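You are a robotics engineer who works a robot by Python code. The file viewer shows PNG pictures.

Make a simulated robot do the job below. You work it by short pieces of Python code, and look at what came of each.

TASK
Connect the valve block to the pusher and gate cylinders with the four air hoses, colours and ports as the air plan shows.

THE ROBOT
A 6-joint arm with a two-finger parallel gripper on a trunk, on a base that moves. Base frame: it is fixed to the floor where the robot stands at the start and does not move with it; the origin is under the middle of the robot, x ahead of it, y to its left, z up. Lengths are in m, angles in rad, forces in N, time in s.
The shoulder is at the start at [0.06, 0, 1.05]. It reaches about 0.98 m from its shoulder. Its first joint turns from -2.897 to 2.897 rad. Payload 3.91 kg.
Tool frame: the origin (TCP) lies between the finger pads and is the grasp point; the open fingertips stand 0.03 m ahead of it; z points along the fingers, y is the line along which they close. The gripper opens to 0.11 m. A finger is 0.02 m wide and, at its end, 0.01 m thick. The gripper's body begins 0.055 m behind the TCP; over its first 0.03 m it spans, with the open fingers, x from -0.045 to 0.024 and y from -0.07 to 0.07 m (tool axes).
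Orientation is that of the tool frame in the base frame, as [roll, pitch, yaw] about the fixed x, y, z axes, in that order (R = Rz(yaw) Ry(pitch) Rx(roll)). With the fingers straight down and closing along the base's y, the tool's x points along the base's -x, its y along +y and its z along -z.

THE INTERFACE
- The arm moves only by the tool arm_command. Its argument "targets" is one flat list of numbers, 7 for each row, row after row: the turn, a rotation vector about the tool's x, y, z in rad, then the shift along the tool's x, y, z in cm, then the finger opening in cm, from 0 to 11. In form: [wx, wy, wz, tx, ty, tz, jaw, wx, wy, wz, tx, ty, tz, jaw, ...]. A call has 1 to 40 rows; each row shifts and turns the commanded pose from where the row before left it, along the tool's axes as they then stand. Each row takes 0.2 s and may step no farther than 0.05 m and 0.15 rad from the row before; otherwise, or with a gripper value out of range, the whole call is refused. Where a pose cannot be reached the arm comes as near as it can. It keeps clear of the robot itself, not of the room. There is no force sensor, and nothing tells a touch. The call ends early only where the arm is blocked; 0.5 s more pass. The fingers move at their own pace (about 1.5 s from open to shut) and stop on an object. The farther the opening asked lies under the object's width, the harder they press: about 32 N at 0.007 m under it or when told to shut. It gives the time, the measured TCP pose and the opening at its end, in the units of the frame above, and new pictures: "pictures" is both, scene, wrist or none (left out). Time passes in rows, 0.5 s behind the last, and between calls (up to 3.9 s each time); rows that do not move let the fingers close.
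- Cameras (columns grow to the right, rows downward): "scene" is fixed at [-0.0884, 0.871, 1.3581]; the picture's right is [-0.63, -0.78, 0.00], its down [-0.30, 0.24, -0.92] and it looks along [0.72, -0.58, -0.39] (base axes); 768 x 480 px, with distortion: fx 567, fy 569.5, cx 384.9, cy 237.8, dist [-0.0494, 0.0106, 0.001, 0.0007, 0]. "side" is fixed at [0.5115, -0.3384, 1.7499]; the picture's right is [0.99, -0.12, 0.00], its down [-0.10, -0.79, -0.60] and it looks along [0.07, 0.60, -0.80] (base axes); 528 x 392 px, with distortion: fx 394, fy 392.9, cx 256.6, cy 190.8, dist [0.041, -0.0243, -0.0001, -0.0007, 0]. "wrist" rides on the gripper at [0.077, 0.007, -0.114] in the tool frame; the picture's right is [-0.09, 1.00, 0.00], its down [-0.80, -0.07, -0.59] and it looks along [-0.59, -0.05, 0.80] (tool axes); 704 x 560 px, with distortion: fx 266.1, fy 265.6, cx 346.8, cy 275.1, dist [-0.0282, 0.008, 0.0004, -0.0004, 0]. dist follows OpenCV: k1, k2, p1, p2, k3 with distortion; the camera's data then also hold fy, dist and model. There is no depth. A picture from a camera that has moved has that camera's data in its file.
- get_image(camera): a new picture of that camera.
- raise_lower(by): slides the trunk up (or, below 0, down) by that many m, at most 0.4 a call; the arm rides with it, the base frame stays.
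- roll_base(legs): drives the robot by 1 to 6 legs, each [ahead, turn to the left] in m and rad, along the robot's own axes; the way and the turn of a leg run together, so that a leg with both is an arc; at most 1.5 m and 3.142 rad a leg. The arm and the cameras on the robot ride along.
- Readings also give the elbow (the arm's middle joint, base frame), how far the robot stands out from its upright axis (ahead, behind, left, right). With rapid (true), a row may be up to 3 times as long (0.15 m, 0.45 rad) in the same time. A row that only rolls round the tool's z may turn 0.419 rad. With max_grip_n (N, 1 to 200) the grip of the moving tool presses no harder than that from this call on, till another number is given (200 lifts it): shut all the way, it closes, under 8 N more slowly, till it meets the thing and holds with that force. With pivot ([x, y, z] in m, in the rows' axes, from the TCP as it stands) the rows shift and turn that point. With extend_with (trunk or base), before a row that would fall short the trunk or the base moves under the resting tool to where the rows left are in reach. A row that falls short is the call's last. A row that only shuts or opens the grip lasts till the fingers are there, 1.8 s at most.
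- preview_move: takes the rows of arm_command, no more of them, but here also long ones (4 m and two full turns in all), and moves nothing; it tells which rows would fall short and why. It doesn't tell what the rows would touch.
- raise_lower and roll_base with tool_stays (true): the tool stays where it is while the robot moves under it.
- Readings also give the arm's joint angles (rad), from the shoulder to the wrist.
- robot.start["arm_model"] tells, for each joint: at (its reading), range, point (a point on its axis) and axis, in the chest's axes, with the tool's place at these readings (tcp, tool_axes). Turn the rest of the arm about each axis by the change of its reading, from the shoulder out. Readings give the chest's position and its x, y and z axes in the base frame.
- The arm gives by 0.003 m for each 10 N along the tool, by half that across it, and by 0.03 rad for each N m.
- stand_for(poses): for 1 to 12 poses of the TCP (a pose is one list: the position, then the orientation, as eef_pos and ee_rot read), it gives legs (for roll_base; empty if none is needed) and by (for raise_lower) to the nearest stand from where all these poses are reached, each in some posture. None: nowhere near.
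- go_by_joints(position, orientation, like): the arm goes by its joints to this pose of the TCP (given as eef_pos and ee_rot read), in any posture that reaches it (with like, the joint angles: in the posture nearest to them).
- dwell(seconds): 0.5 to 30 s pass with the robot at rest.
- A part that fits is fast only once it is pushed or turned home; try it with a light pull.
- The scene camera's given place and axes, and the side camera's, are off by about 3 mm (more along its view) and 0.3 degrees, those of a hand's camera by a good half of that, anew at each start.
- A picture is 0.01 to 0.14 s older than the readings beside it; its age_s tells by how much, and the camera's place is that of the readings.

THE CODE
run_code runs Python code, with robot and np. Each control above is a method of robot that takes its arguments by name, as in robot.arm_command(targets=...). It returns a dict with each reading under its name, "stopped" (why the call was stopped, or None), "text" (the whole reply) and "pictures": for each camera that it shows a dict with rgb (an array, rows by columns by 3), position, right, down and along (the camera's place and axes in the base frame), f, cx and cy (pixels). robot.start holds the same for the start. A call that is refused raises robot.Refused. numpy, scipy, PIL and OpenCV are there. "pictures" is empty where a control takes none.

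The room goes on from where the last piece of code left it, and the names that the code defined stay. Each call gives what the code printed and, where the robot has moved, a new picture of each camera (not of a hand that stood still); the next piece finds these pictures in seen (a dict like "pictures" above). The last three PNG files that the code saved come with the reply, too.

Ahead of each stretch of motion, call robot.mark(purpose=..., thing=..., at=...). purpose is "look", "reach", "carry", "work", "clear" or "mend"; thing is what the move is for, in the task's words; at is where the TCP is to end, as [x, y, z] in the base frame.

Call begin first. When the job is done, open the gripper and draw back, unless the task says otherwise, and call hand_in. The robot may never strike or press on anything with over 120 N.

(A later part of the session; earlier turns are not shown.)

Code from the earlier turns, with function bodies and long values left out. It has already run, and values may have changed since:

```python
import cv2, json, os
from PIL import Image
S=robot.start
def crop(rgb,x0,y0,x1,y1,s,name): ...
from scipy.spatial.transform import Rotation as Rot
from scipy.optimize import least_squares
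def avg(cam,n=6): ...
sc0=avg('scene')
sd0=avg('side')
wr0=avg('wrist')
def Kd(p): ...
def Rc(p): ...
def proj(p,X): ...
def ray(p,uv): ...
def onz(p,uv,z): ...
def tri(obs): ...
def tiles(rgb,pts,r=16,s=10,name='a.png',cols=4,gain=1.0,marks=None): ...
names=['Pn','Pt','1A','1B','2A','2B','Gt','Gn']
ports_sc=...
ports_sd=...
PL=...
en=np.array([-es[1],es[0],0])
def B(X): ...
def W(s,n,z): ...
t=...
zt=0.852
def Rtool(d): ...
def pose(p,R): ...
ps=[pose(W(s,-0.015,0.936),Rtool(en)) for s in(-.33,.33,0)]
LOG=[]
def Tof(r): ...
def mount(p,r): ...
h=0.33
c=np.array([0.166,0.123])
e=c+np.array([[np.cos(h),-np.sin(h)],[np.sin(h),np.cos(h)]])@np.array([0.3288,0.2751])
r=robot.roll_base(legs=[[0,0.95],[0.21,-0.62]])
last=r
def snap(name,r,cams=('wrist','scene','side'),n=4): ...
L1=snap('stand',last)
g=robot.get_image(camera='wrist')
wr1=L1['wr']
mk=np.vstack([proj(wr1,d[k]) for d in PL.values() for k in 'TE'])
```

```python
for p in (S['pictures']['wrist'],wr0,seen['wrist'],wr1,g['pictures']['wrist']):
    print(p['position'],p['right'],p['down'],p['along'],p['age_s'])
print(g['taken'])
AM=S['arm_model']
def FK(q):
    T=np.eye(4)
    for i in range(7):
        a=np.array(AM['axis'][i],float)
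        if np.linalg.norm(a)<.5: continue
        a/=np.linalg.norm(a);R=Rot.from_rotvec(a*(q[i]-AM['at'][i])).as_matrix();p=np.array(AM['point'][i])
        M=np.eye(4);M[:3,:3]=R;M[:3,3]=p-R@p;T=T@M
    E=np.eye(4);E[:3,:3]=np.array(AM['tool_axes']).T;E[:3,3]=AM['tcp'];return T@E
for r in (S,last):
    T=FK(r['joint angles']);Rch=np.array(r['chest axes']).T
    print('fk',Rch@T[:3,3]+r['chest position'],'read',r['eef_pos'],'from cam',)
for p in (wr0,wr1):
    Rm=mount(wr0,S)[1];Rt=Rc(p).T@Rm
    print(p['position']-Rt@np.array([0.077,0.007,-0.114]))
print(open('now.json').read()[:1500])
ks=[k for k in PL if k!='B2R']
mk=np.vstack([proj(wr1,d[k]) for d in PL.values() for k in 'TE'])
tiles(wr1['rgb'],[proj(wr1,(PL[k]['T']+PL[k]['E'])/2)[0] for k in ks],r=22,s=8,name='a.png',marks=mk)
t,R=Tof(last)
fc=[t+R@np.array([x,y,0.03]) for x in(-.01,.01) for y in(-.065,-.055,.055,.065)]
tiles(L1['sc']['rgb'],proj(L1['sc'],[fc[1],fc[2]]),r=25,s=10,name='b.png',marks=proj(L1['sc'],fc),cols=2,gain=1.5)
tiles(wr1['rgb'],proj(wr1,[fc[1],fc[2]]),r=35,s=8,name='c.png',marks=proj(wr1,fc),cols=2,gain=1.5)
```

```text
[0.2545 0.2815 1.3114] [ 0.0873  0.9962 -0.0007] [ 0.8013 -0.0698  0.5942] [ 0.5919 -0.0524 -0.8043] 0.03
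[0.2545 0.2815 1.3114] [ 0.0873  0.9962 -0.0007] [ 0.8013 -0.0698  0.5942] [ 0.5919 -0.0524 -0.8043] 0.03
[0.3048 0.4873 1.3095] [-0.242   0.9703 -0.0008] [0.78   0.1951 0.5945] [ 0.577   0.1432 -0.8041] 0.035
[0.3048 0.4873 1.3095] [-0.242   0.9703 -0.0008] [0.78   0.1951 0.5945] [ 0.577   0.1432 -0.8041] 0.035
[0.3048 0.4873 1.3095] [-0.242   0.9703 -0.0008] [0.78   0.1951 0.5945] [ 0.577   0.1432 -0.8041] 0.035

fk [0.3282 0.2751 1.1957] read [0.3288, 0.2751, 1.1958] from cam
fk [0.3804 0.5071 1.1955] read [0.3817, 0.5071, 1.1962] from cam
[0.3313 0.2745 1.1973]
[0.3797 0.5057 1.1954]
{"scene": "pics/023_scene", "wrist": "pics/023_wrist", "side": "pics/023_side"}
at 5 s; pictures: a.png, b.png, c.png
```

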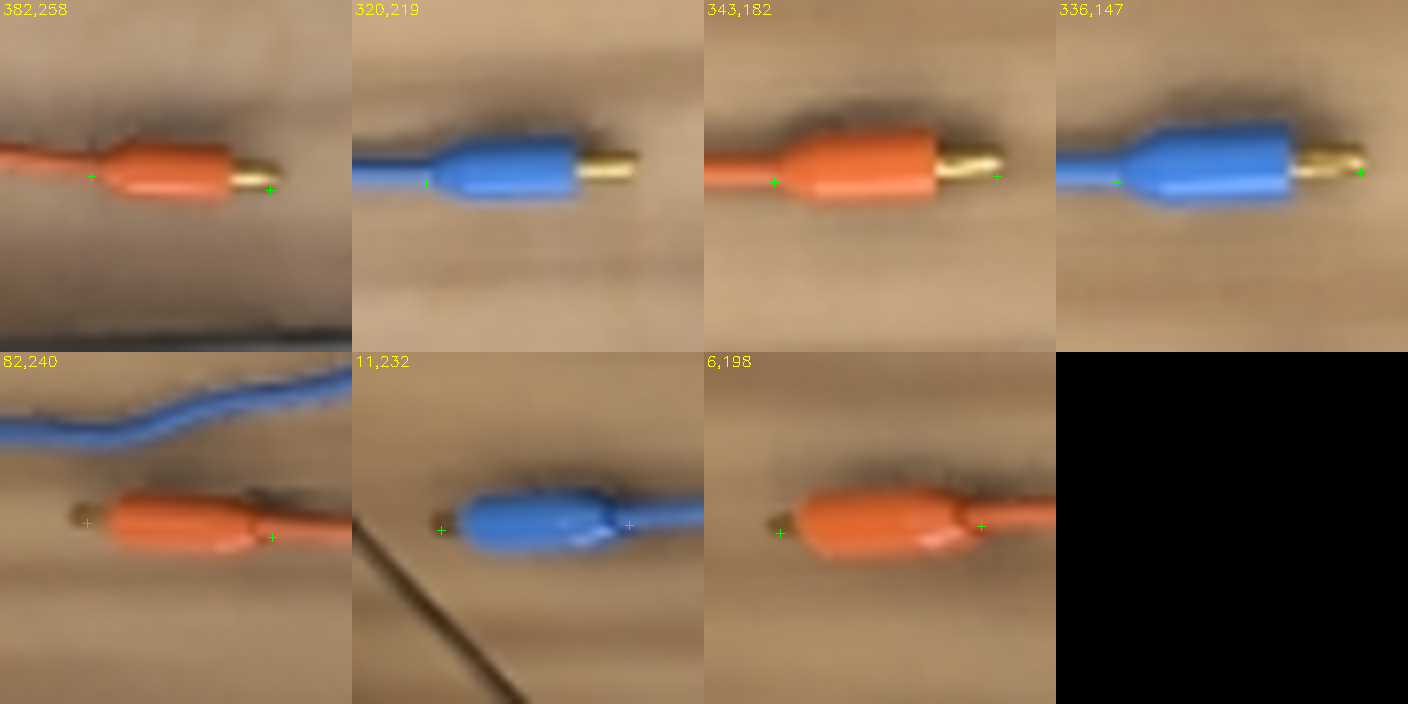

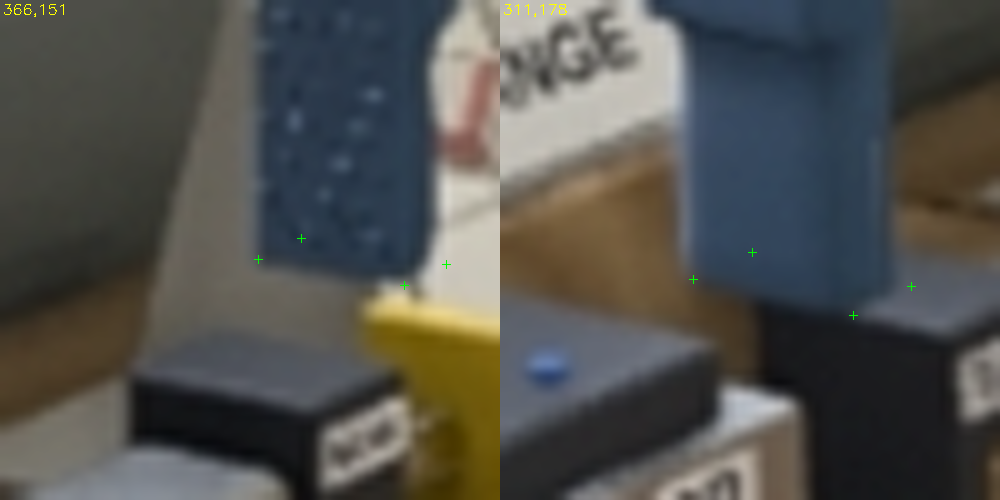

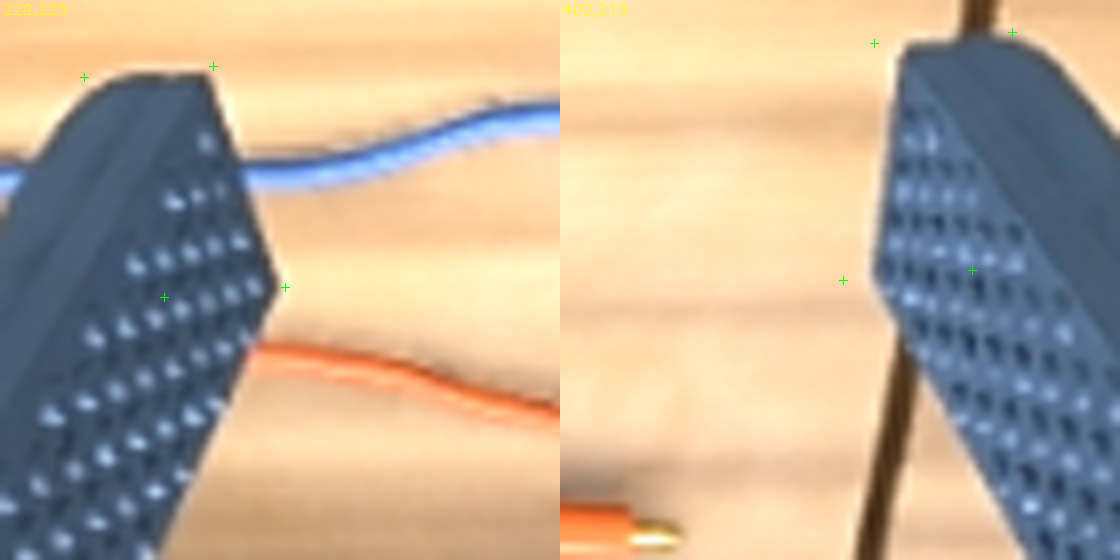

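```python
from scipy.spatial import ConvexHull
from scipy.ndimage import map_coordinates, gaussian_filter
# plug: F = centre of the body's front face, a = unit axis towards the tip
SH=dict(r=0.0072,L=0.028,Lc=0.008,rc=0.003,Lp=0.014,rp=0.0027)
ang=np.linspace(0,2*np.pi,40,endpoint=False)
def circ(c,a,r):
    u=np.cross(a,[0.01,0.02,1.]);u/=np.linalg.norm(u);v=np.cross(a,u)
    return c+r*(np.outer(np.cos(ang),u)+np.outer(np.sin(ang),v))
def body_pts(F,a,sh=None):
    sh=sh or SH
    return np.vstack([circ(F,a,sh['r']),circ(F-a*sh['L'],a,sh['r']),circ(F-a*(sh['L']+sh['Lc']),a,sh['rc'])])
def pin_pts(F,a,sh=None):
    sh=sh or SH
    return np.vstack([circ(F,a,sh['rp']),circ(F+a*(sh['Lp']-0.0015),a,sh['rp']),circ(F+a*sh['Lp'],a,sh['rp']*.55)])
def hull(p,X):
    uv=proj(p,X);return uv[ConvexHull(uv).vertices]
def sdist(poly,q):
    e=np.roll(poly,-1,0)-poly;L=np.linalg.norm(e,axis=1);ok=L>1e-6
    n=np.c_[e[:,1],-e[:,0]][ok]/L[ok,None]
    return ((q[:,None,:]-poly[ok][None])*n[None]).sum(2).max(1)
def chroma(rgb,col):
    f=rgb.astype(float)
    return (f[...,2]-f[...,0]) if col=='B' else (f[...,0]-1.35*f[...,1])
def edges(p,F,a,col,w=3.0,step=1.0,skip=None):
    # sub-pixel edge points of the plug body near the predicted outline
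    poly=hull(p,body_pts(F,a));ch=chroma(p['rgb'],col)
    e=np.roll(poly,-1,0)-poly;L=np.linalg.norm(e,axis=1);cs=np.r_[0,np.cumsum(L)]
    out=[];pin=hull(p,pin_pts(F,a));hose=hull(p,np.vstack([circ(F-a*0.035,a,.0035),circ(F-a*0.05,a,.004)]))
    ts=np.arange(-w,w+.01,.2)
    for s in np.arange(0,cs[-1],step):
        i=min(np.searchsorted(cs,s,'right')-1,len(L)-1);q=poly[i]+e[i]*(s-cs[i])/L[i];n=np.array([e[i,1],-e[i,0]])/L[i]
        if sdist(hose,q[None])[0]<1.0: continue
        if skip is not None and skip(q): continue
        pts=q+np.outer(ts,n)
        if pts.min()<1 or pts[:,0].max()>ch.shape[1]-2 or pts[:,1].max()>ch.shape[0]-2: continue
        v=map_coordinates(ch,[pts[:,1],pts[:,0]],order=3,prefilter=False)
        g=-np.gradient(v);j=np.argmax(g)
        if j<2 or j>len(ts)-3 or v[:j].max()-v[j:].min()<20: continue
        wg=np.clip(g-0.5*g[j],0,None);wg[np.abs(ts-ts[j])>1.6]=0
        out.append(q+n*(wg@ts)/wg.sum())
    return np.array(out).reshape(-1,2)
def show(p,polys=(),pts=(),c=None,r=25,s=8,gain=1.2):
    u,v=int(round(c[0])),int(round(c[1]))
    pad=cv2.copyMakeBorder(p['rgb'],r+200,r+200,r+200,r+200,cv2.BORDER_CONSTANT)
    t=cv2.resize(np.clip(pad[v+200:v+200+2*r,u+200:u+200+2*r]*gain,0,255).astype(np.uint8),None,fx=s,fy=s,interpolation=cv2.INTER_CUBIC)
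    o=np.array([u-r,v-r])-.5
    for P in polys: cv2.polylines(t,[(((P-o)*s-.5)*16).astype(np.int32)],True,(0,255,0),1,cv2.LINE_AA,4)
    for q in pts: cv2.circle(t,tuple((((q-o)*s-.5)*16).astype(int)),24,(255,0,255),-1,cv2.LINE_AA,4)
    cv2.putText(t,f'{u-r},{v-r} x{s}',(2,14),0,0.5,(255,255,0),1)
    return t
def grid(ims,name,cols=4):
    ims=list(ims)
    while len(ims)%cols: ims.append(ims[0]*0)
    Image.fromarray(np.vstack([np.hstack(ims[i:i+cols]) for i in range(0,len(ims),cols)])).save(name)
def adj(p,d):
    q=dict(p);R=Rot.from_rotvec(d[3:6]).as_matrix();q['position']=p['position']+d[:3]
    M=Rc(p)@R.T;q['right'],q['down'],q['along']=M;return q
def axis(yaw,pitch=0): return np.array([np.cos(yaw)*np.cos(pitch),np.sin(yaw)*np.cos(pitch),np.sin(pitch)])
for k,d in PL.items():
    a=d['T']-d['E'];d['yaw']=np.arctan2(a[1],a[0]);d['F']=d['E']+axis(d['yaw'])*0.037;d['F'][2]=0.8593
# first rough shift of each camera, then a joint fit
CAMS=[sc0,sd0,wr0,wr1];vis=[list(PL),list(PL),['O1L','O2L','B2L'],[k for k in PL if k!='B2R']]
D=np.zeros((4,6));keys=list(PL)
xP=np.array([[*PL[k]['F'][:2],PL[k]['yaw']] for k in keys]);zP=0.8593
def unpack(x): return x[:24].reshape(4,6),x[24:48].reshape(8,3),x[48],dict(SH,r=x[49],L=x[50],Lc=x[51]),x[52:56]
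x=np.r_[D.ravel(),xP.ravel(),zP,SH['r'],SH['L'],SH['Lc'],np.zeros(4)]
sig=np.array([[.003]*3+[.005]*3]*2+[[.0025]*3+[.004]*3]*2)
for it in range(3):
    D,xP,zP,sh,bias=unpack(x);SH.update(sh);E={}
    for ci,p in enumerate(CAMS):
        for k in vis[ci]:
            j=keys.index(k);E[ci,j]=edges(adj(p,D[ci]),np.r_[xP[j,:2],zP],axis(xP[j,2]),k[0],w=4 if it==0 else 2.5)
    def res(x):
        D,xP,zP,sh,bias=unpack(x);cs=[adj(p,d) for p,d in zip(CAMS,D)];o=[(D/sig).ravel(),bias/0.2]
        for (ci,j),q in E.items():
            if len(q): o.append((sdist(hull(cs[ci],body_pts(np.r_[xP[j,:2],zP],axis(xP[j,2]),sh)),q)-bias[ci])/0.5)
        for a_,b_ in zip(ports_sc,ports_sd):
            X,e=tri([(cs[0],a_),(cs[1],b_)]);o.append((proj(cs[0],X)[0]-a_)/0.25);o.append((proj(cs[1],X)[0]-b_)/0.3)
        return np.concatenate(o)
    sol=least_squares(res,x,loss='soft_l1',x_scale=0.001,max_nfev=8);x=sol.x
D,xP,zP,sh,bias=unpack(x);SH.update(sh);print(D,zP,SH,bias,np.std(sol.fun))
cs=[adj(p,d) for p,d in zip(CAMS,D)]
for n,a_,b_ in zip(names,ports_sc,ports_sd):
    X,e=tri([(cs[0],a_),(cs[1],b_)]);print(n,B(X),e)
for j,k in enumerate(keys): print(k,xP[j],B(np.r_[xP[j,:2],zP]))
ims=[]
for ci,k in [(0,'O1L'),(0,'B2L'),(1,'B2R'),(1,'O1R'),(3,'B2L'),(3,'O2L'),(3,'O1L'),(2,'B2L')]:
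    j=keys.index(k);F=np.r_[xP[j,:2],zP];a=axis(xP[j,2])
    ims.append(show(cs[ci],[hull(cs[ci],body_pts(F,a)),hull(cs[ci],pin_pts(F,a))],E[ci,j],proj(cs[ci],F-a*.01)[0],r=22))
grid(ims,'a.png')
```

```text
[[-0.0001 -0.001   0.0022  0.0017  0.001  -0.001 ]
 [ 0.0032 -0.0003 -0.0011 -0.0016  0.0061  0.0029]
 [-0.0026  0.0006 -0.     -0.      0.004  -0.002 ]
 [ 0.0003  0.0003 -0.0004 -0.0016  0.0005 -0.0024]] 0.8590539447159091 {'r': np.float64(0.007532392297052435), 'L': np.float64(0.024520006398289572), 'Lc': np.float64(0.012642259311718017), 'rc': 0.003, 'Lp': 0.014, 'rp': 0.0027} [-0.2457 -0.1188 -0.1063 -0.146 ] 0.4325251647195038
Pn [-0.3289 -0.0042  0.9111] [array([0.02, 0.02]), array([ 0.01, -0.01])]
Pt [-0.169  -0.0039  0.9111] [array([0.02, 0.01]), array([ 0.01, -0.01])]
1A [-0.0669 -0.0036  0.9112] [array([-0.37, -0.3 ]), array([-0.17,  0.26])]
1B [-0.0214 -0.0034  0.9111] [array([-0.01, -0.01]), array([-0.,  0.])]
2A [ 0.0229 -0.0036  0.9117] [array([-0.1 , -0.08]), array([-0.05,  0.08])]
2B [ 0.0676 -0.0037  0.9117] [array([-0.14, -0.11]), array([-0.08,  0.11])]
Gt [ 0.1704 -0.0035  0.9111] [array([0.09, 0.06]), array([ 0.06, -0.07])]
Gn [ 0.3299 -0.0034  0.9117] [array([0.19, 0.13]), array([ 0.15, -0.18])]
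O1L [0.6067 0.6987 1.7398] [-0.378  -0.0706  0.8591]
B1L [0.5452 0.5473 1.8571] [-0.2502 -0.1724  0.8591]
O2L [0.4628 0.5699 1.863 ] [-0.2952 -0.2451  0.8591]
B2L [0.4085 0.5423 1.8591] [-0.2841 -0.305   0.8591]
O1R [ 0.715   0.0607 -1.3845] [ 0.2646 -0.1474  0.8591]
B1R [ 0.729  -0.0736 -1.2835] [ 0.3974 -0.172   0.8591]
O2R [ 0.6472 -0.0509 -1.2794] [ 0.3524 -0.244   0.8591]
B2R [ 0.5917 -0.0785 -1.2812] [ 0.3632 -0.3051  0.8591]
at 5 s; pictures: a.png
```

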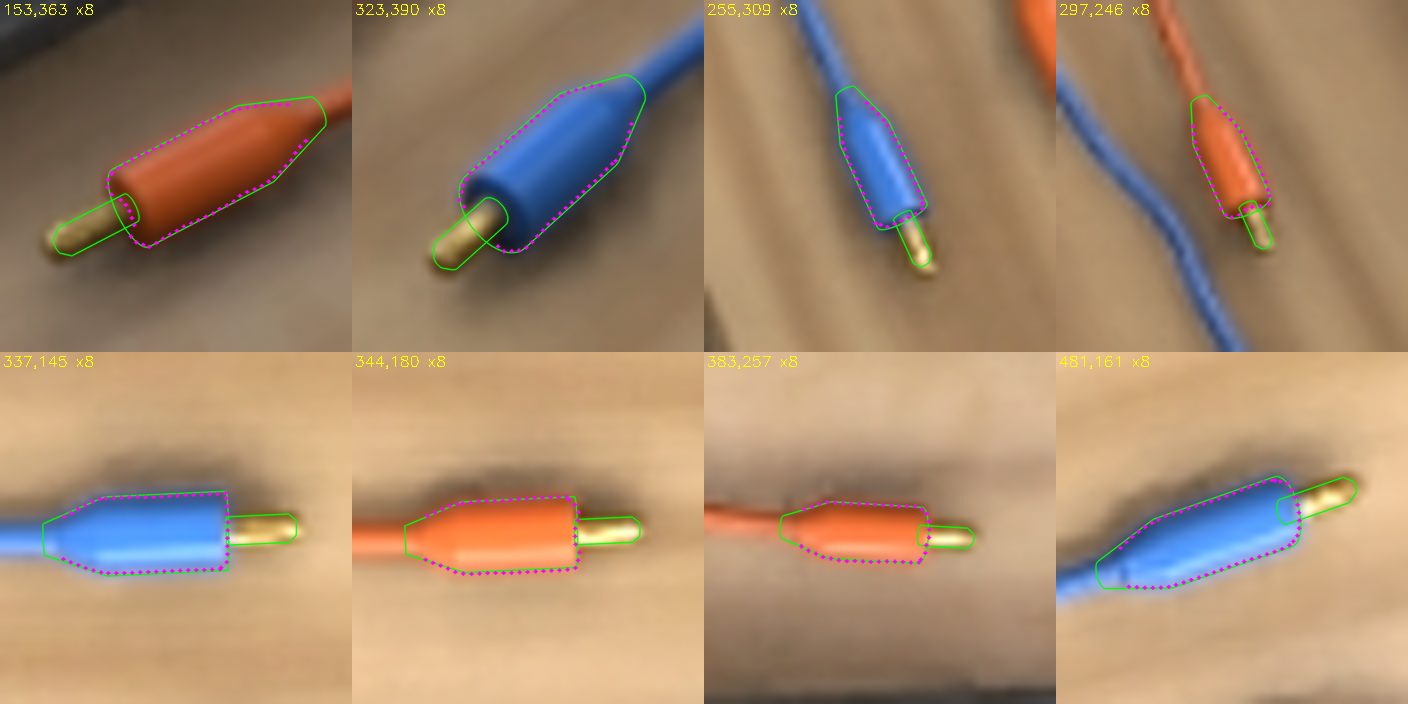

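```python
SH.update(r=0.0075,L=0.025,Lc=0.0105,rc=0.004,Lp=0.0155)
DSC,DSD=D[0].copy(),D[1].copy()
PLUG={k:dict(F=np.r_[xP[j,:2],zP],yaw=xP[j,2]) for j,k in enumerate(keys)}
from scipy.interpolate import PchipInterpolator, CubicSpline
CMD=dict(p=np.array([0.3806,0.5066,1.1957]),R=Rtool(axis(0.3325)),jaw=11.0)
def plan(wps,v=0.035,w=0.12,ease=True,hold=0,nmin=1,start=None):
    """wps: list of (p,R,jaw). One flowing path through them; v, w: top step per row."""
    st=start or CMD
    Ps=np.array([st['p']]+[q[0] for q in wps],float)
    rv=np.array([np.zeros(3)]+[Rot.from_matrix(q[1]@st['R'].T).as_rotvec() for q in wps])
    for i in range(2,len(rv)):
        if np.linalg.norm(rv[i]-rv[i-1])>np.pi:
            n=np.linalg.norm(rv[i]);rv[i]=rv[i]/n*(n-2*np.pi)
    J=np.array([st['jaw']]+[q[2] for q in wps],float)
    d=np.maximum(np.maximum(np.linalg.norm(np.diff(Ps,axis=0),axis=1)/v,np.linalg.norm(np.diff(rv,axis=0),axis=1)/w),1e-3)
    u=np.r_[0,np.cumsum(d)];f=PchipInterpolator(u,np.c_[Ps,rv,J])
    uu=np.linspace(0,u[-1],600);Y=f(uu)
    ds=np.maximum(np.linalg.norm(np.diff(Y[:,:3],axis=0),axis=1)/v,np.linalg.norm(np.diff(Y[:,3:6],axis=0),axis=1)/w)+1e-9
    ss=np.r_[0,np.cumsum(ds)];Lt=ss[-1]
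    ramp=[.35,.7] if ease else []
    n=max(int(np.ceil(Lt+2*sum(1-q for q in ramp))),nmin,1);sp=np.ones(n)
    for i,q in enumerate(ramp):
        if i<n: sp[i]=min(sp[i],q);sp[n-1-i]=min(sp[n-1-i],q)
    Y=f(np.interp(np.cumsum(sp)/sp.sum()*Lt,ss,uu))
    p,R=st['p'].copy(),st['R'].copy();rows=[];path=[]
    for y in Y:
        Rn=Rot.from_rotvec(y[3:6]).as_matrix()@st['R']
        rows.append([*Rot.from_matrix(R.T@Rn).as_rotvec(),*(R.T@(y[:3]-p)*100),float(np.clip(y[6],0,11))]);p,R=y[:3].copy(),Rn;path.append(p)
    rows+=[[0]*6+[rows[-1][6]]]*hold
    return np.array(rows),dict(p=p,R=R,jaw=rows[-1][6]),np.array(path)
HIST=[]
def go(wps,purpose=None,thing=None,pre=True,extra={},**kw):
    global CMD,last
    rows,end,path=plan(wps,**kw)
    if pre:
        pv=robot.preview_move(targets=[float(x) for x in rows.ravel()])
        print('preview:',pv['text'][:300])
    if purpose: robot.mark(purpose=purpose,thing=thing,at=[float(x) for x in end['p']])
    r=robot.arm_command(targets=[float(x) for x in rows.ravel()],**extra)
    CMD=end;last=r;t,R=Tof(r)
    HIST.append((dict(CMD),{k:v for k,v in r.items() if k!='pictures'}))
    print(len(rows),'rows; stopped:',r['stopped'],'t',r['time_s'],'cmd',CMD['p'],'read-cmd mm',(t-CMD['p'])*1000,'rot',Rot.from_matrix(R@CMD['R'].T).as_rotvec(),'open',r['opening'],'q',r['joint angles'],'chest z',r['chest position'][2])
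    return r
GB=0.0155   # grip centre behind the plug's face
ZG=0.8828
a=axis(PLUG['B2L']['yaw']);G=PLUG['B2L']['F']-a*GB;G[2]=ZG
wps=[(G+[0,0,0.05],Rtool(a),3.6)]
rows,end,path=plan(wps);print(rows.round(3));print(robot.preview_move(targets=[float(x) for x in rows.ravel()])['text'])
r=go(wps,'reach','blue air hose, left plug',pre=False)
```

```text
[[ 0.     0.    -0.041 -0.1    0.024  0.702 10.802]
 [ 0.     0.    -0.082 -0.201  0.041  1.405 10.407]
 [ 0.     0.    -0.117 -0.292  0.034  2.007  9.842]
 [ 0.     0.    -0.117 -0.294  0.     2.007  9.277]
 [ 0.     0.    -0.117 -0.292 -0.034  2.007  8.712]
 [ 0.     0.    -0.117 -0.286 -0.068  2.007  8.147]
 [ 0.     0.    -0.117 -0.276 -0.1    2.007  7.582]
 [ 0.     0.    -0.117 -0.262 -0.132  2.007  7.018]
 [ 0.     0.    -0.117 -0.245 -0.161  2.007  6.453]
 [ 0.     0.    -0.117 -0.225 -0.189  2.007  5.888]
 [ 0.     0.    -0.117 -0.201 -0.214  2.007  5.323]
 [ 0.     0.    -0.117 -0.175 -0.236  2.007  4.758]
 [ 0.     0.    -0.117 -0.147 -0.254  2.007  4.193]
 [ 0.     0.    -0.082 -0.081 -0.189  1.405  3.798]
 [ 0.     0.    -0.041 -0.033 -0.097  0.702  3.6  ]]
every row is in reach
15 rows; stopped: None t 8.9 cmd [0.4129 0.5274 0.9328] read-cmd mm [-0.5403  0.4795 -0.5   ] rot [-0.0027 -0.0014 -0.0005] open 0.0356 q [-0.752, 0.344, 0.0, 2.166, -0.005, 0.634, -0.77] chest z 1.0495
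at 9 s; pictures: scene, wrist, side
```

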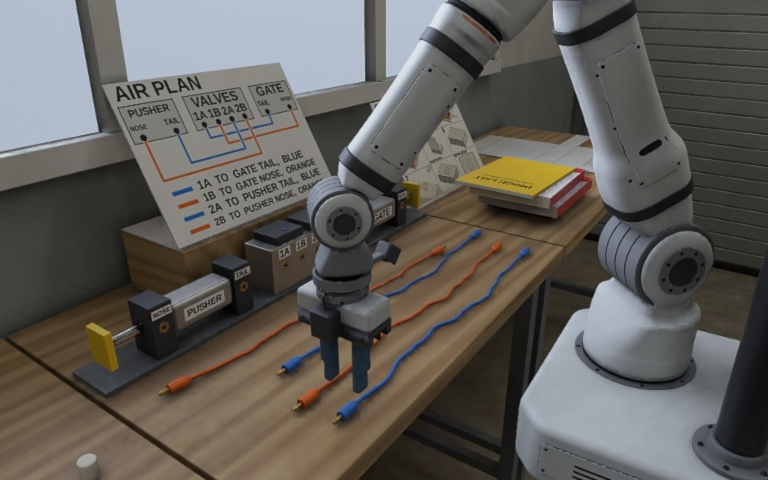

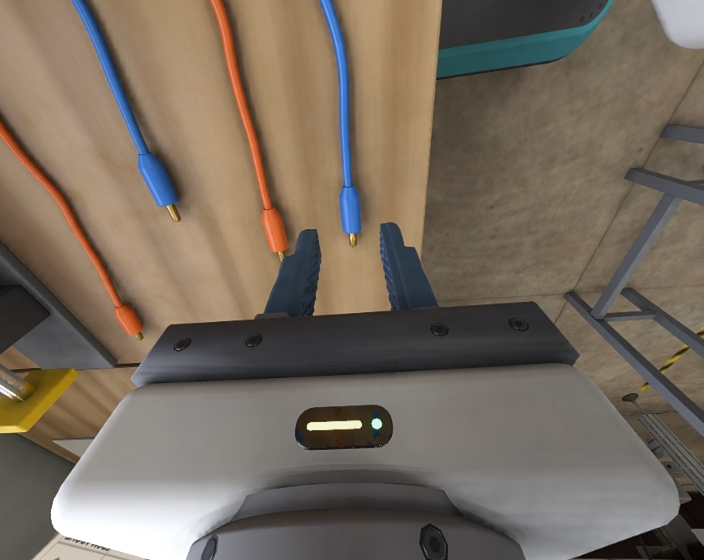

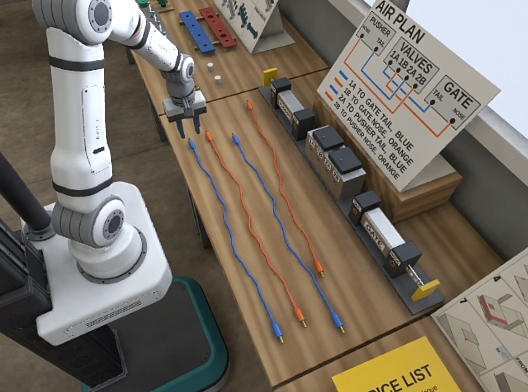

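```python
L2=snap('hoverB2L',last)
Rm=Rot.from_matrix([mount(l['wr'],l['r'])[1] for l in LOG]).mean().as_matrix()
print([mount(l['wr'],l['r'])[0] for l in LOG],Rm)
TC=dict(wr0);TC['position']=np.array([0.077,0.007,-0.114]);TC['right'],TC['down'],TC['along']=Rm
def tcam(rgb): q=dict(TC);q['rgb']=rgb;return q
ims=[]
for l in (L1,L2):
    o=l['r']['opening']/2
    for sg in(-1,1):
        uv=proj(TC,[[x,sg*o,0.03] for x in(.01,-.01)]);print(uv)
        ims.append(show(tcam(l['wr']['rgb']),[],uv,uv.mean(0),r=24,s=12,gain=1.6))
grid(ims,'a.png',2)
```

```text
[array([ 0.0745,  0.0064, -0.1155]), array([ 0.0793,  0.006 , -0.1132]), array([ 0.0781,  0.0062, -0.1146])] [[-0.0878  0.9961 -0.0006]
 [-0.8006 -0.0709 -0.595 ]
 [-0.5928 -0.0518  0.8037]]
[[253.4603 229.0071]
 [262.5709 257.0243]]
[[439.383  213.8994]
 [435.6718 243.9213]]
[[314.7394 223.8604]
 [319.7372 252.6246]]
[[375.1813 218.9455]
 [375.994  248.3648]]
at 9 s; pictures: a.png
```

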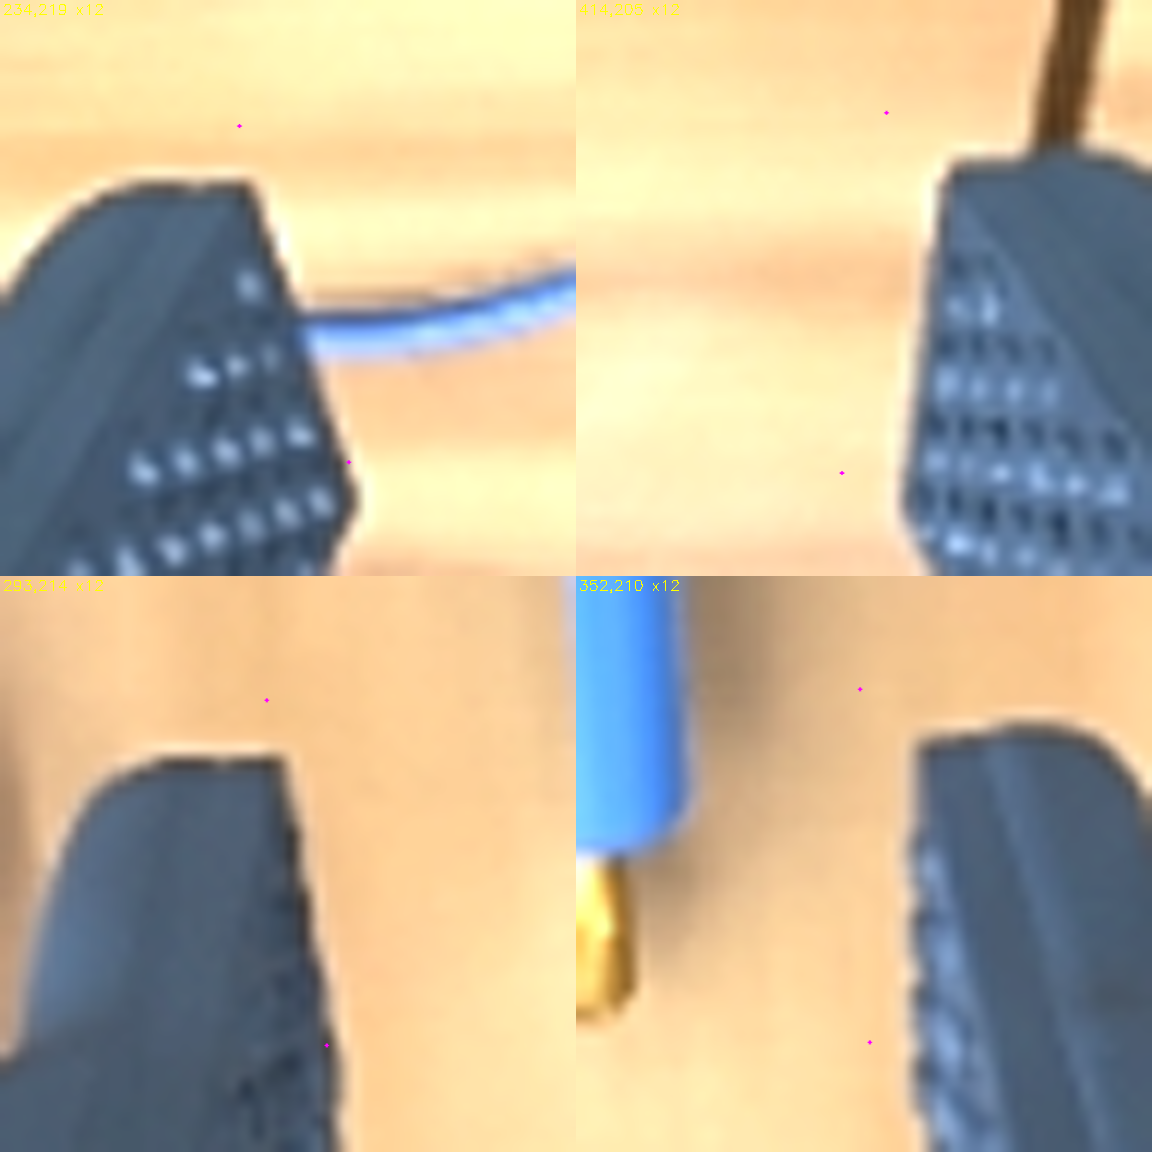

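```python
ims=[]
for l in (LOG[0],L1,L2):
    t,R=Tof(l['r']);o=l['r']['opening']/2;p=adj(l['sc'],DSC)
    for sg in(-1,1):
        uv=proj(p,[t+R@np.array([x,sg*(o+y),0.03]) for x in(.01,-.01) for y in(0,.01)])
        ims.append(show(p,[],uv,uv.mean(0),r=16,s=14,gain=1.6))
grid(ims,'a.png',3)
def wcam(rgb,p,R,tc=None):
    tc=tc or TC;q=dict(tc);q['rgb']=rgb;q['position']=p+R@tc['position'];q['right'],q['down'],q['along']=Rc(tc)@R.T;return q
p=wcam(L2['wr']['rgb'],CMD['p'],CMD['R']);ims=[]
for k in ['O1L','B1L','O2L','B2L']:
    F=PLUG[k]['F'];a=axis(PLUG[k]['yaw'])
    ims.append(show(p,[hull(p,body_pts(F,a)),hull(p,pin_pts(F,a))],[],proj(p,F-a*.01)[0],r=45,s=6))
grid(ims,'b.png',2)
```

```text
at 9 s; pictures: a.png, b.png
```

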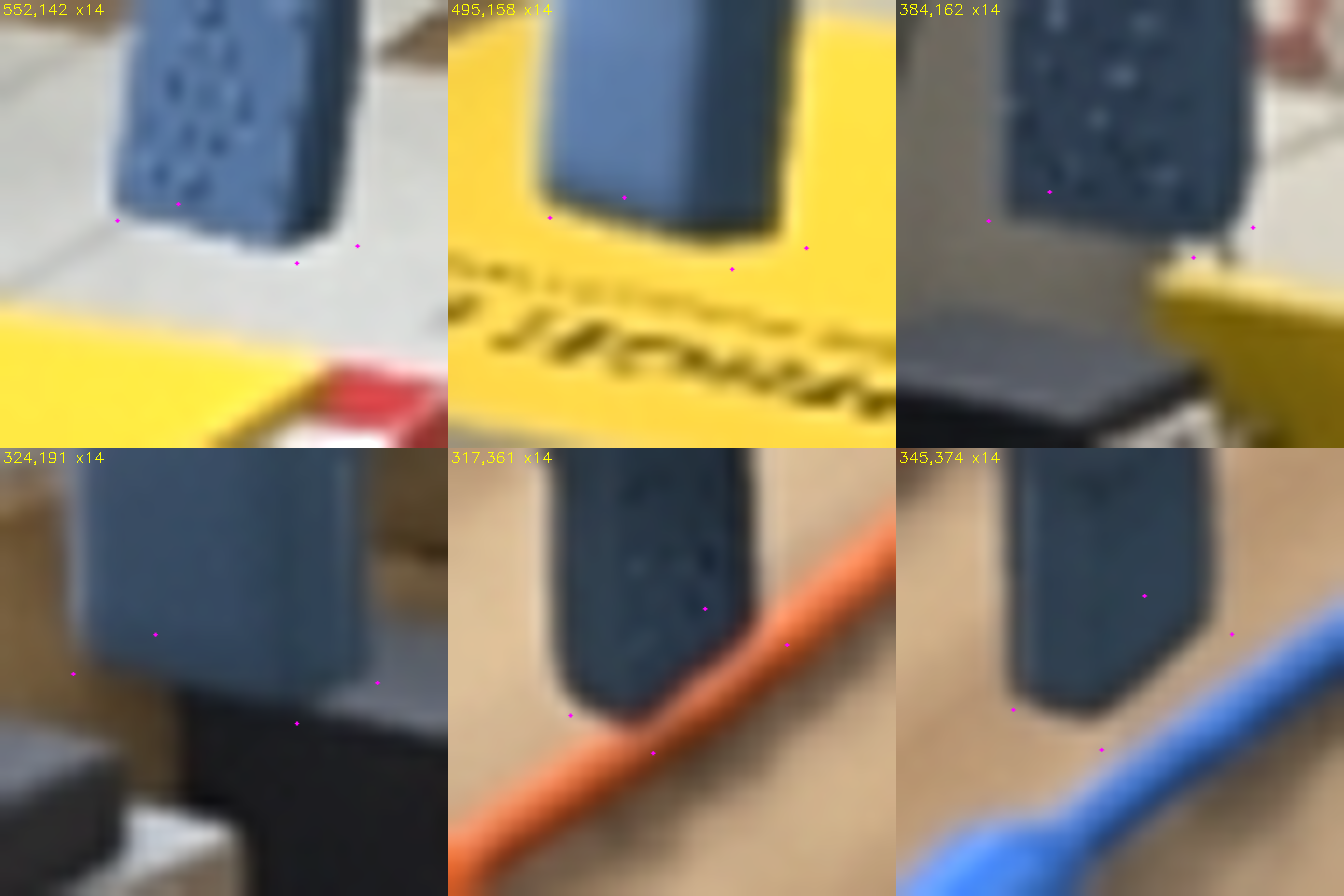

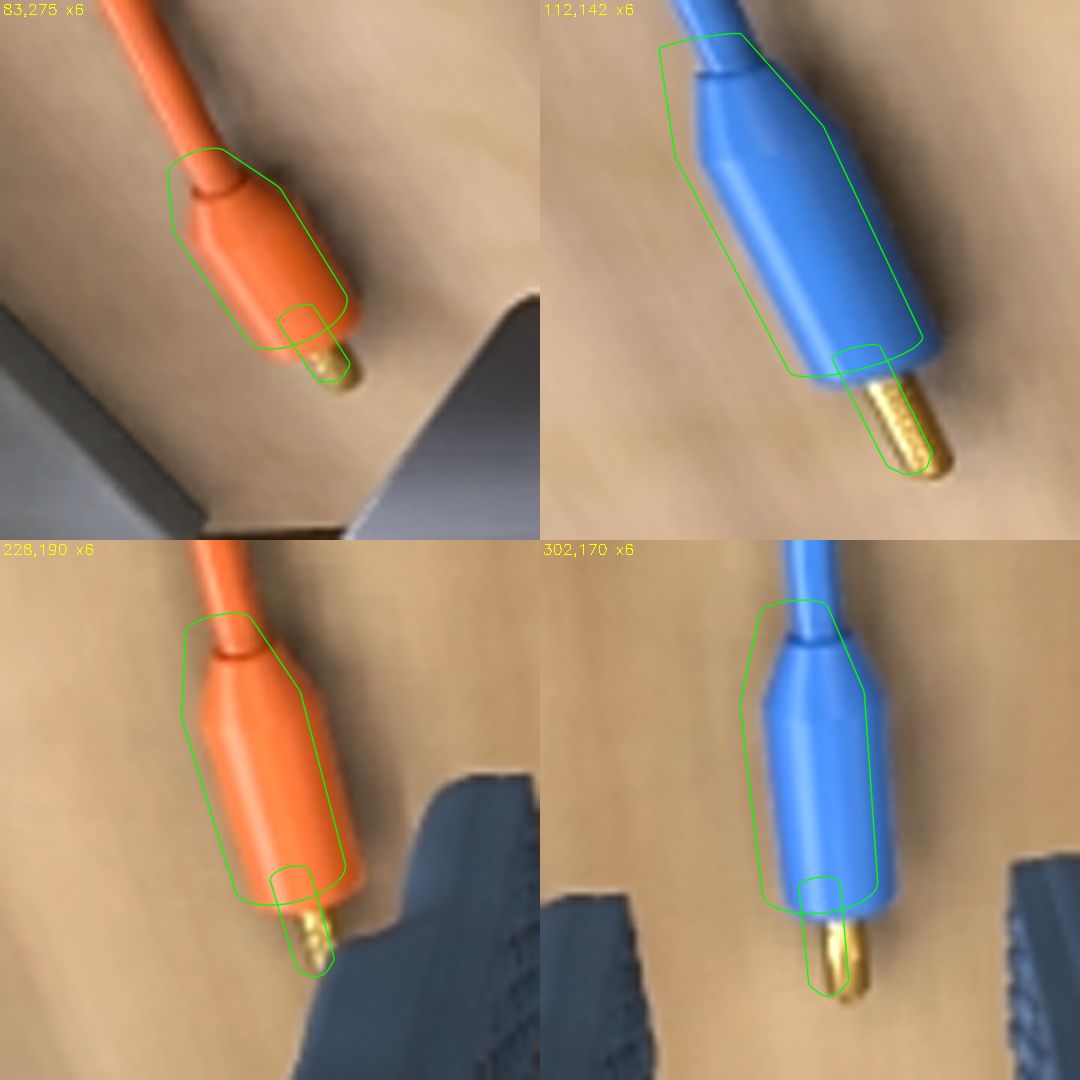

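```python
SH.update(L=0.025,Lc=0.0085,rc=0.004,Lp=0.015)
FO_w=[(0.1098,-1,[(254.4,233.7),(263.5,260.6)]),(0.1098,1,[(444.4,218.1),(440.7,247.0)]),(0.0357,-1,[(316.3,228.6)]),(0.0357,1,[(379.9,223.35)])]
def scf(l,sg,y,sh):
    t,R=Tof(l['r']);o=l['r']['opening']/2
    return proj(adj(l['sc'],DSC),t+R@np.array([0,sg*(o+y),0.03]))[0]+sh
FO_s=[(0,-1,0.0,scf(LOG[0],-1,0,[-.65,-.8])),(0,1,0.01,scf(LOG[0],1,0.01,[-1.4,-1.1])),(1,-1,0,scf(L1,-1,0,[0,-.8])),(1,1,.01,scf(L1,1,.01,[0,-1.1])),(2,-1,0,scf(L2,-1,0,[-1.7,-1.5])),(2,1,0.01,scf(L2,1,.01,[-.9,-1.4]))]
views=[LOG[0],L1,L2];vis_w=[['O1L','O2L','B2L'],[k for k in PL if k!='B2R'],['O1L','B1L','O2L','B2L']]
def est_pose(l):
    t,R=Tof(l['r']);Rt=Rc(l['wr']).T@Rm;t2=l['wr']['position']-Rt@np.array([0.077,0.007,-0.114])
    return (t+t2)/2,Rot.from_matrix([R,Rt]).mean().as_matrix()
PV=[est_pose(l) for l in views];print([p[0] for p in PV])
TC0=dict(TC)
def up(x): return x[:6],x[6:12],x[12:18],x[18:36].reshape(3,6),x[36:60].reshape(8,3),x[60],dict(SH,r=x[61],L=x[62],Lc=x[63]),x[64:67],x[67:70]
x=np.r_[DSC,DSD,[0.001,-.0018,0.001,0,0,0],np.zeros(18),xP.ravel(),zP,SH['r'],SH['L'],SH['Lc'],[-.2,-.1,-.1],[0,0,0]]
def camsof(x):
    dsc,dsd,dm,dv=up(x)[:4];tc=adj(TC0,dm)
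    ps=[(PV[i][0]+dv[i,:3],Rot.from_rotvec(dv[i,3:]).as_matrix()@PV[i][1]) for i in range(3)]
    return [adj(sc0,dsc),adj(sd0,dsd)]+[wcam(views[i]['wr']['rgb'],*ps[i],tc) for i in range(3)],tc,ps
for it in range(3):
    dsc,dsd,dm,dv,xP,zP,sh,bias,ff=up(x);SH.update(sh);cs,tc,ps=camsof(x);E={}
    for ci,vs in enumerate([keys,keys]+vis_w):
        for k in vs:
            j=keys.index(k);E[ci,j]=edges(cs[ci],np.r_[xP[j,:2],zP],axis(xP[j,2]),k[0],w=4 if it==0 else 2.5,step=1.5)
    def res(x):
        dsc,dsd,dm,dv,xP,zP,sh,bias,ff=up(x);cs,tc,ps=camsof(x)
        o=[dsc/np.r_[[.003]*3,[.005]*3],dsd/np.r_[[.003]*3,[.005]*3],dm/np.r_[[.0017]*3,[.003]*3],(dv/np.r_[[.0008]*3,[.0015]*3]).ravel(),bias/.2,ff/[.001,.001,.0007]]
        for (ci,j),q in E.items():
            if len(q): o.append((sdist(hull(cs[ci],body_pts(np.r_[xP[j,:2],zP],axis(xP[j,2]),sh)),q)-bias[min(ci,2)])/0.6)
        Z=[]
        for a_,b_ in zip(ports_sc,ports_sd):
            X,e=tri([(cs[0],a_),(cs[1],b_)]);o.append((proj(cs[0],X)[0]-a_)/0.25);o.append((proj(cs[1],X)[0]-b_)/0.3);Z.append(X[2])
        o.append((np.array(Z)-np.mean(Z))/0.0004)
        for op,sg,uvs in FO_w:
            for xx,uv in zip((1,-1),uvs): o.append((proj(tc,[xx*(.01+ff[0]),sg*(op/2+ff[1]),.03+ff[2]])[0]-uv)/0.4)
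        for i,sg,y,uv in FO_s:
            o.append((proj(cs[0],ps[i][0]+ps[i][1]@np.array([0,sg*(views[i]['r']['opening']/2+y+(ff[1] if y==0 else 0)),.03+ff[2]]))[0]-uv)/0.5)
        return np.concatenate(o)
    sol=least_squares(res,x,loss='soft_l1',f_scale=2,x_scale=0.001,max_nfev=8);x=sol.x
dsc,dsd,dm,dv,xP,zP,sh,bias,ff=up(x);cs,tc,ps=camsof(x)
print(dsc,dsd,dm,dv,zP,sh,bias,ff,sol.fun[-24:],sep='\n')
cov=np.linalg.inv(sol.jac.T@sol.jac);print('sd',np.sqrt(np.diag(cov))[[12,13,14,15,16,17,60,69]])
print('hover pose',ps[2][0],'cmd',CMD['p'],Rot.from_matrix(ps[2][1]@CMD['R'].T).as_rotvec())
for n,a_,b_ in zip(names,ports_sc,ports_sd):
    X,e=tri([(cs[0],a_),(cs[1],b_)]);print(n,X,B(X))
j=keys.index('B2L');print('plug in tool',ps[2][1].T@(np.r_[xP[j,:2],zP]-ps[2][0]),ps[2][1].T@axis(xP[j,2]))
```

```text
[array([0.3301, 0.2748, 1.1966]), array([0.3808, 0.5064, 1.1958]), array([0.413 , 0.5275, 0.9325])]
[-0.0005 -0.002   0.0027  0.0021  0.0029 -0.0008]
[ 0.0014 -0.0015 -0.0025 -0.0018  0.0052  0.0022]
[ 0.0011 -0.0016  0.0019 -0.0005  0.003   0.0017]
[[-0.0005  0.0003 -0.0003  0.0009 -0.     -0.0002]
 [ 0.0004 -0.      0.0005 -0.0002 -0.0001 -0.0005]
 [ 0.0001 -0.0001 -0.0001 -0.0005 -0.0003  0.0006]]
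0.8574605869950775
{'r': np.float64(0.0073195810993516115), 'L': np.float64(0.02548202173497883), 'Lc': np.float64(0.008009228112089593), 'rc': 0.004, 'Lp': 0.015, 'rp': 0.0027}
[-0.1378 -0.0435 -0.0358]
[-0.0004  0.0008 -0.0003]
[ 0.5522  0.0762 -0.2332  0.0304  0.0865  0.1348 -0.3416  0.051  -0.397  -0.1926  0.0229 -0.1578 -0.3186 -0.6112  0.1598 -0.0901  0.5162 -0.2679 -0.3377
  0.5792  0.5124  0.0014 -0.2535  0.2462]
sd [0.0004 0.0002 0.0008 0.0011 0.0015 0.0015 0.0011 0.0007]
hover pose [0.4131 0.5274 0.9324] cmd [0.4129 0.5274 0.9328] [-0.0037 -0.0021 -0.0003]
Pn [0.6841 0.6695 0.9094] [-0.328  -0.0047  0.9094]
Pt [0.7295 0.5161 0.9094] [-0.1681 -0.0045  0.9094]
1A [0.7587 0.4183 0.9095] [-0.066  -0.0042  0.9095]
1B [0.7717 0.3746 0.9093] [-0.0204 -0.0041  0.9093]
2A [0.7841 0.3321 0.9099] [ 0.0238 -0.0043  0.9099]
2B [0.7967 0.2892 0.91  ] [ 0.0686 -0.0044  0.91  ]
Gt [0.8259 0.1907 0.9093] [ 0.1714 -0.0043  0.9093]
Gn [0.8712 0.0377 0.9098] [ 0.3309 -0.0041  0.9098]
plug in tool [-0.0148  0.0009  0.0749] [-1.     -0.001  -0.0041]
at 9 s; pictures: none, as the robot has not moved
```

```python
TC=tc;DSC,DSD=dsc.copy(),dsd.copy();SH.update(r=0.00735,L=0.0255,Lc=0.008)
ZP=0.8575;ZG=0.8813
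PLUG={k:dict(F=np.r_[xP[j,:2],ZP],yaw=xP[j,2]) for j,k in enumerate(keys)}
A=np.array([tri([(cs[0],a_),(cs[1],b_)])[0] for a_,b_ in zip(ports_sc,ports_sd)])
C0=A.mean(0);es=np.linalg.svd((A-C0)[:,:2])[2][0];es=np.r_[es*np.sign(es[0]),0];en=np.array([-es[1],es[0],0])
PS=dict(zip(names,[-.33,-.17,-.0675,-.0225,.0225,.0675,.17,.33]));ZH=0.9098
print(C0,es,B(A))
a=axis(PLUG['B2L']['yaw']);G=PLUG['B2L']['F']-a*GB;G[2]=ZG
def grasp(G,R,thing,jaw=2.8):
    global CMD,last
    rows,end,path=plan([(G,R,jaw)],v=0.02)
    rows=np.vstack([rows,[0]*6+[jaw],[0]*7]);end['jaw']=0
    robot.mark(purpose='reach',thing=thing,at=[float(x) for x in G])
    r=robot.arm_command(targets=[float(x) for x in rows.ravel()]);CMD=end;last=r;t,Rr=Tof(r)
    HIST.append((dict(CMD),{k:v for k,v in r.items() if k!='pictures'}))
    print('stopped:',r['stopped'],'cmd',CMD['p'],'read-cmd mm',(t-CMD['p'])*1000,'rot',Rot.from_matrix(Rr@CMD['R'].T).as_rotvec(),'open',r['opening'])
grasp(G,Rtool(a),'blue air hose, left plug')
```

```text
[0.7777 0.3535 0.9096] [ 0.2839 -0.9588  0.    ] [[-0.3296 -0.0001  0.9094]
 [-0.1696 -0.0001  0.9094]
 [-0.0675  0.0001  0.9095]
 [-0.022   0.0002  0.9093]
 [ 0.0223  0.      0.9099]
 [ 0.0671 -0.0001  0.91  ]
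 [ 0.1698 -0.0001  0.9093]
 [ 0.3294 -0.      0.9098]]
stopped: None cmd [0.4126 0.5262 0.8813] read-cmd mm [-0.9894  1.3048 -0.4   ] rot [-0.0027 -0.0014  0.0008] open 0.0134
at 11 s; pictures: scene, wrist, side
```

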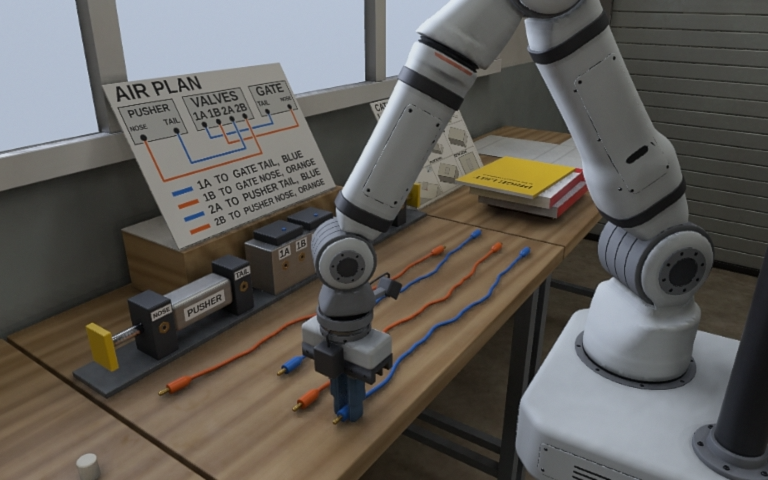

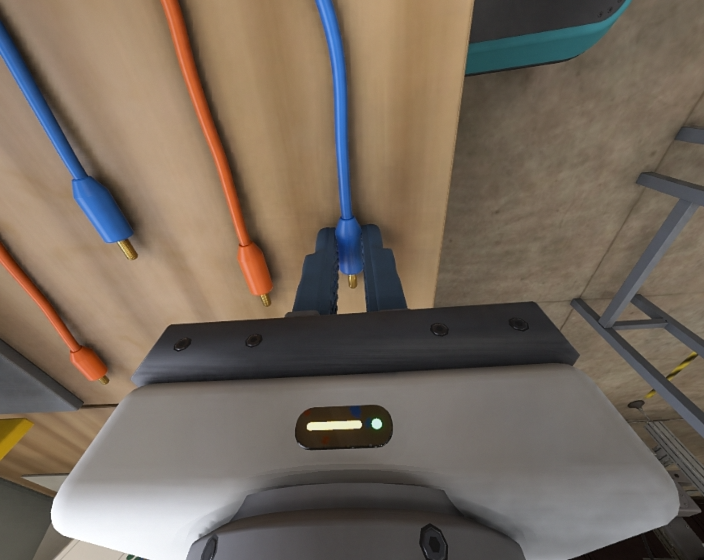

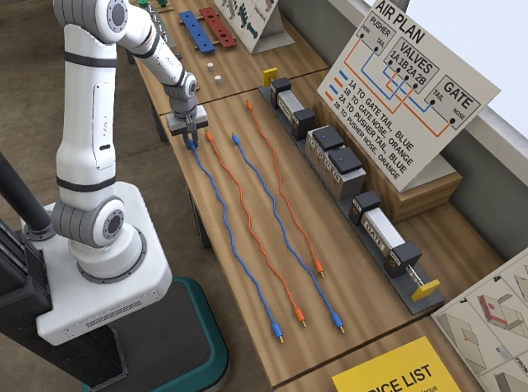

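```python
L3=snap('graspB2L',last)
def fitplug(p,F,yaw,col,pitch=0,free=(0,1,3),w=(5,3,2.5),skip=None,sig=None):
    x=np.r_[F,yaw,pitch];x0=x.copy();free=list(free)
    for ww in w:
        q=edges(p,x[:3],axis(x[3],x[4]),col,w=ww,skip=skip)
        def res(y):
            z=x.copy();z[free]=y;return (sdist(hull(p,body_pts(z[:3],axis(z[3],z[4]))),q)+0.04)/0.4
        s=least_squares(res,x[free],loss='soft_l1',x_scale=np.array([.001,.001,.001,.03,.03])[free]);x[free]=s.x
    return x,q,np.sqrt(np.mean(s.fun**2))*.4
def campose(p,obs,free=(0,1,2)):
    d=np.zeros(6);free=list(free)
    for ww in (4,2.5):
        qs=[edges(adj(p,d),F,a,c,w=ww) for F,a,c in obs]
        def res(y):
            e=d.copy();e[free]=y;pp=adj(p,e)
            return np.concatenate([(sdist(hull(pp,body_pts(F,a)),q)+.04)/.5 for (F,a,c),q in zip(obs,qs)]+[e[3:]/.003])
        d[free]=least_squares(res,d[free],loss='soft_l1',x_scale=.001).x
    return d
p=wcam(L3['wr']['rgb'],CMD['p'],CMD['R'])
print('cam offset',campose(p,[(PLUG[k]['F'],axis(PLUG[k]['yaw']),k[0]) for k in('O1L','B1L','O2L')],range(6)))
pt=tcam(L3['wr']['rgb'])
x_,q,e=fitplug(pt,np.array([-GB,0,0.0238]),np.pi,'B');print(x_,e)
F,a=x_[:3],axis(x_[3],x_[4])
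grid([show(pt,[hull(pt,body_pts(F,a)),hull(pt,pin_pts(F,a))],q,(350,255),r=45,s=10,gain=1.5),show(pt,[],[],(350,255),r=45,s=10,gain=1.5)],'a.png',2)
```

```text
cam offset [-0.0007 -0.0003  0.0005 -0.0026 -0.0016  0.0013]
[-0.0158 -0.0001  0.0238  3.1452  0.    ] 0.5937415616777639
at 11 s; pictures: a.png
```

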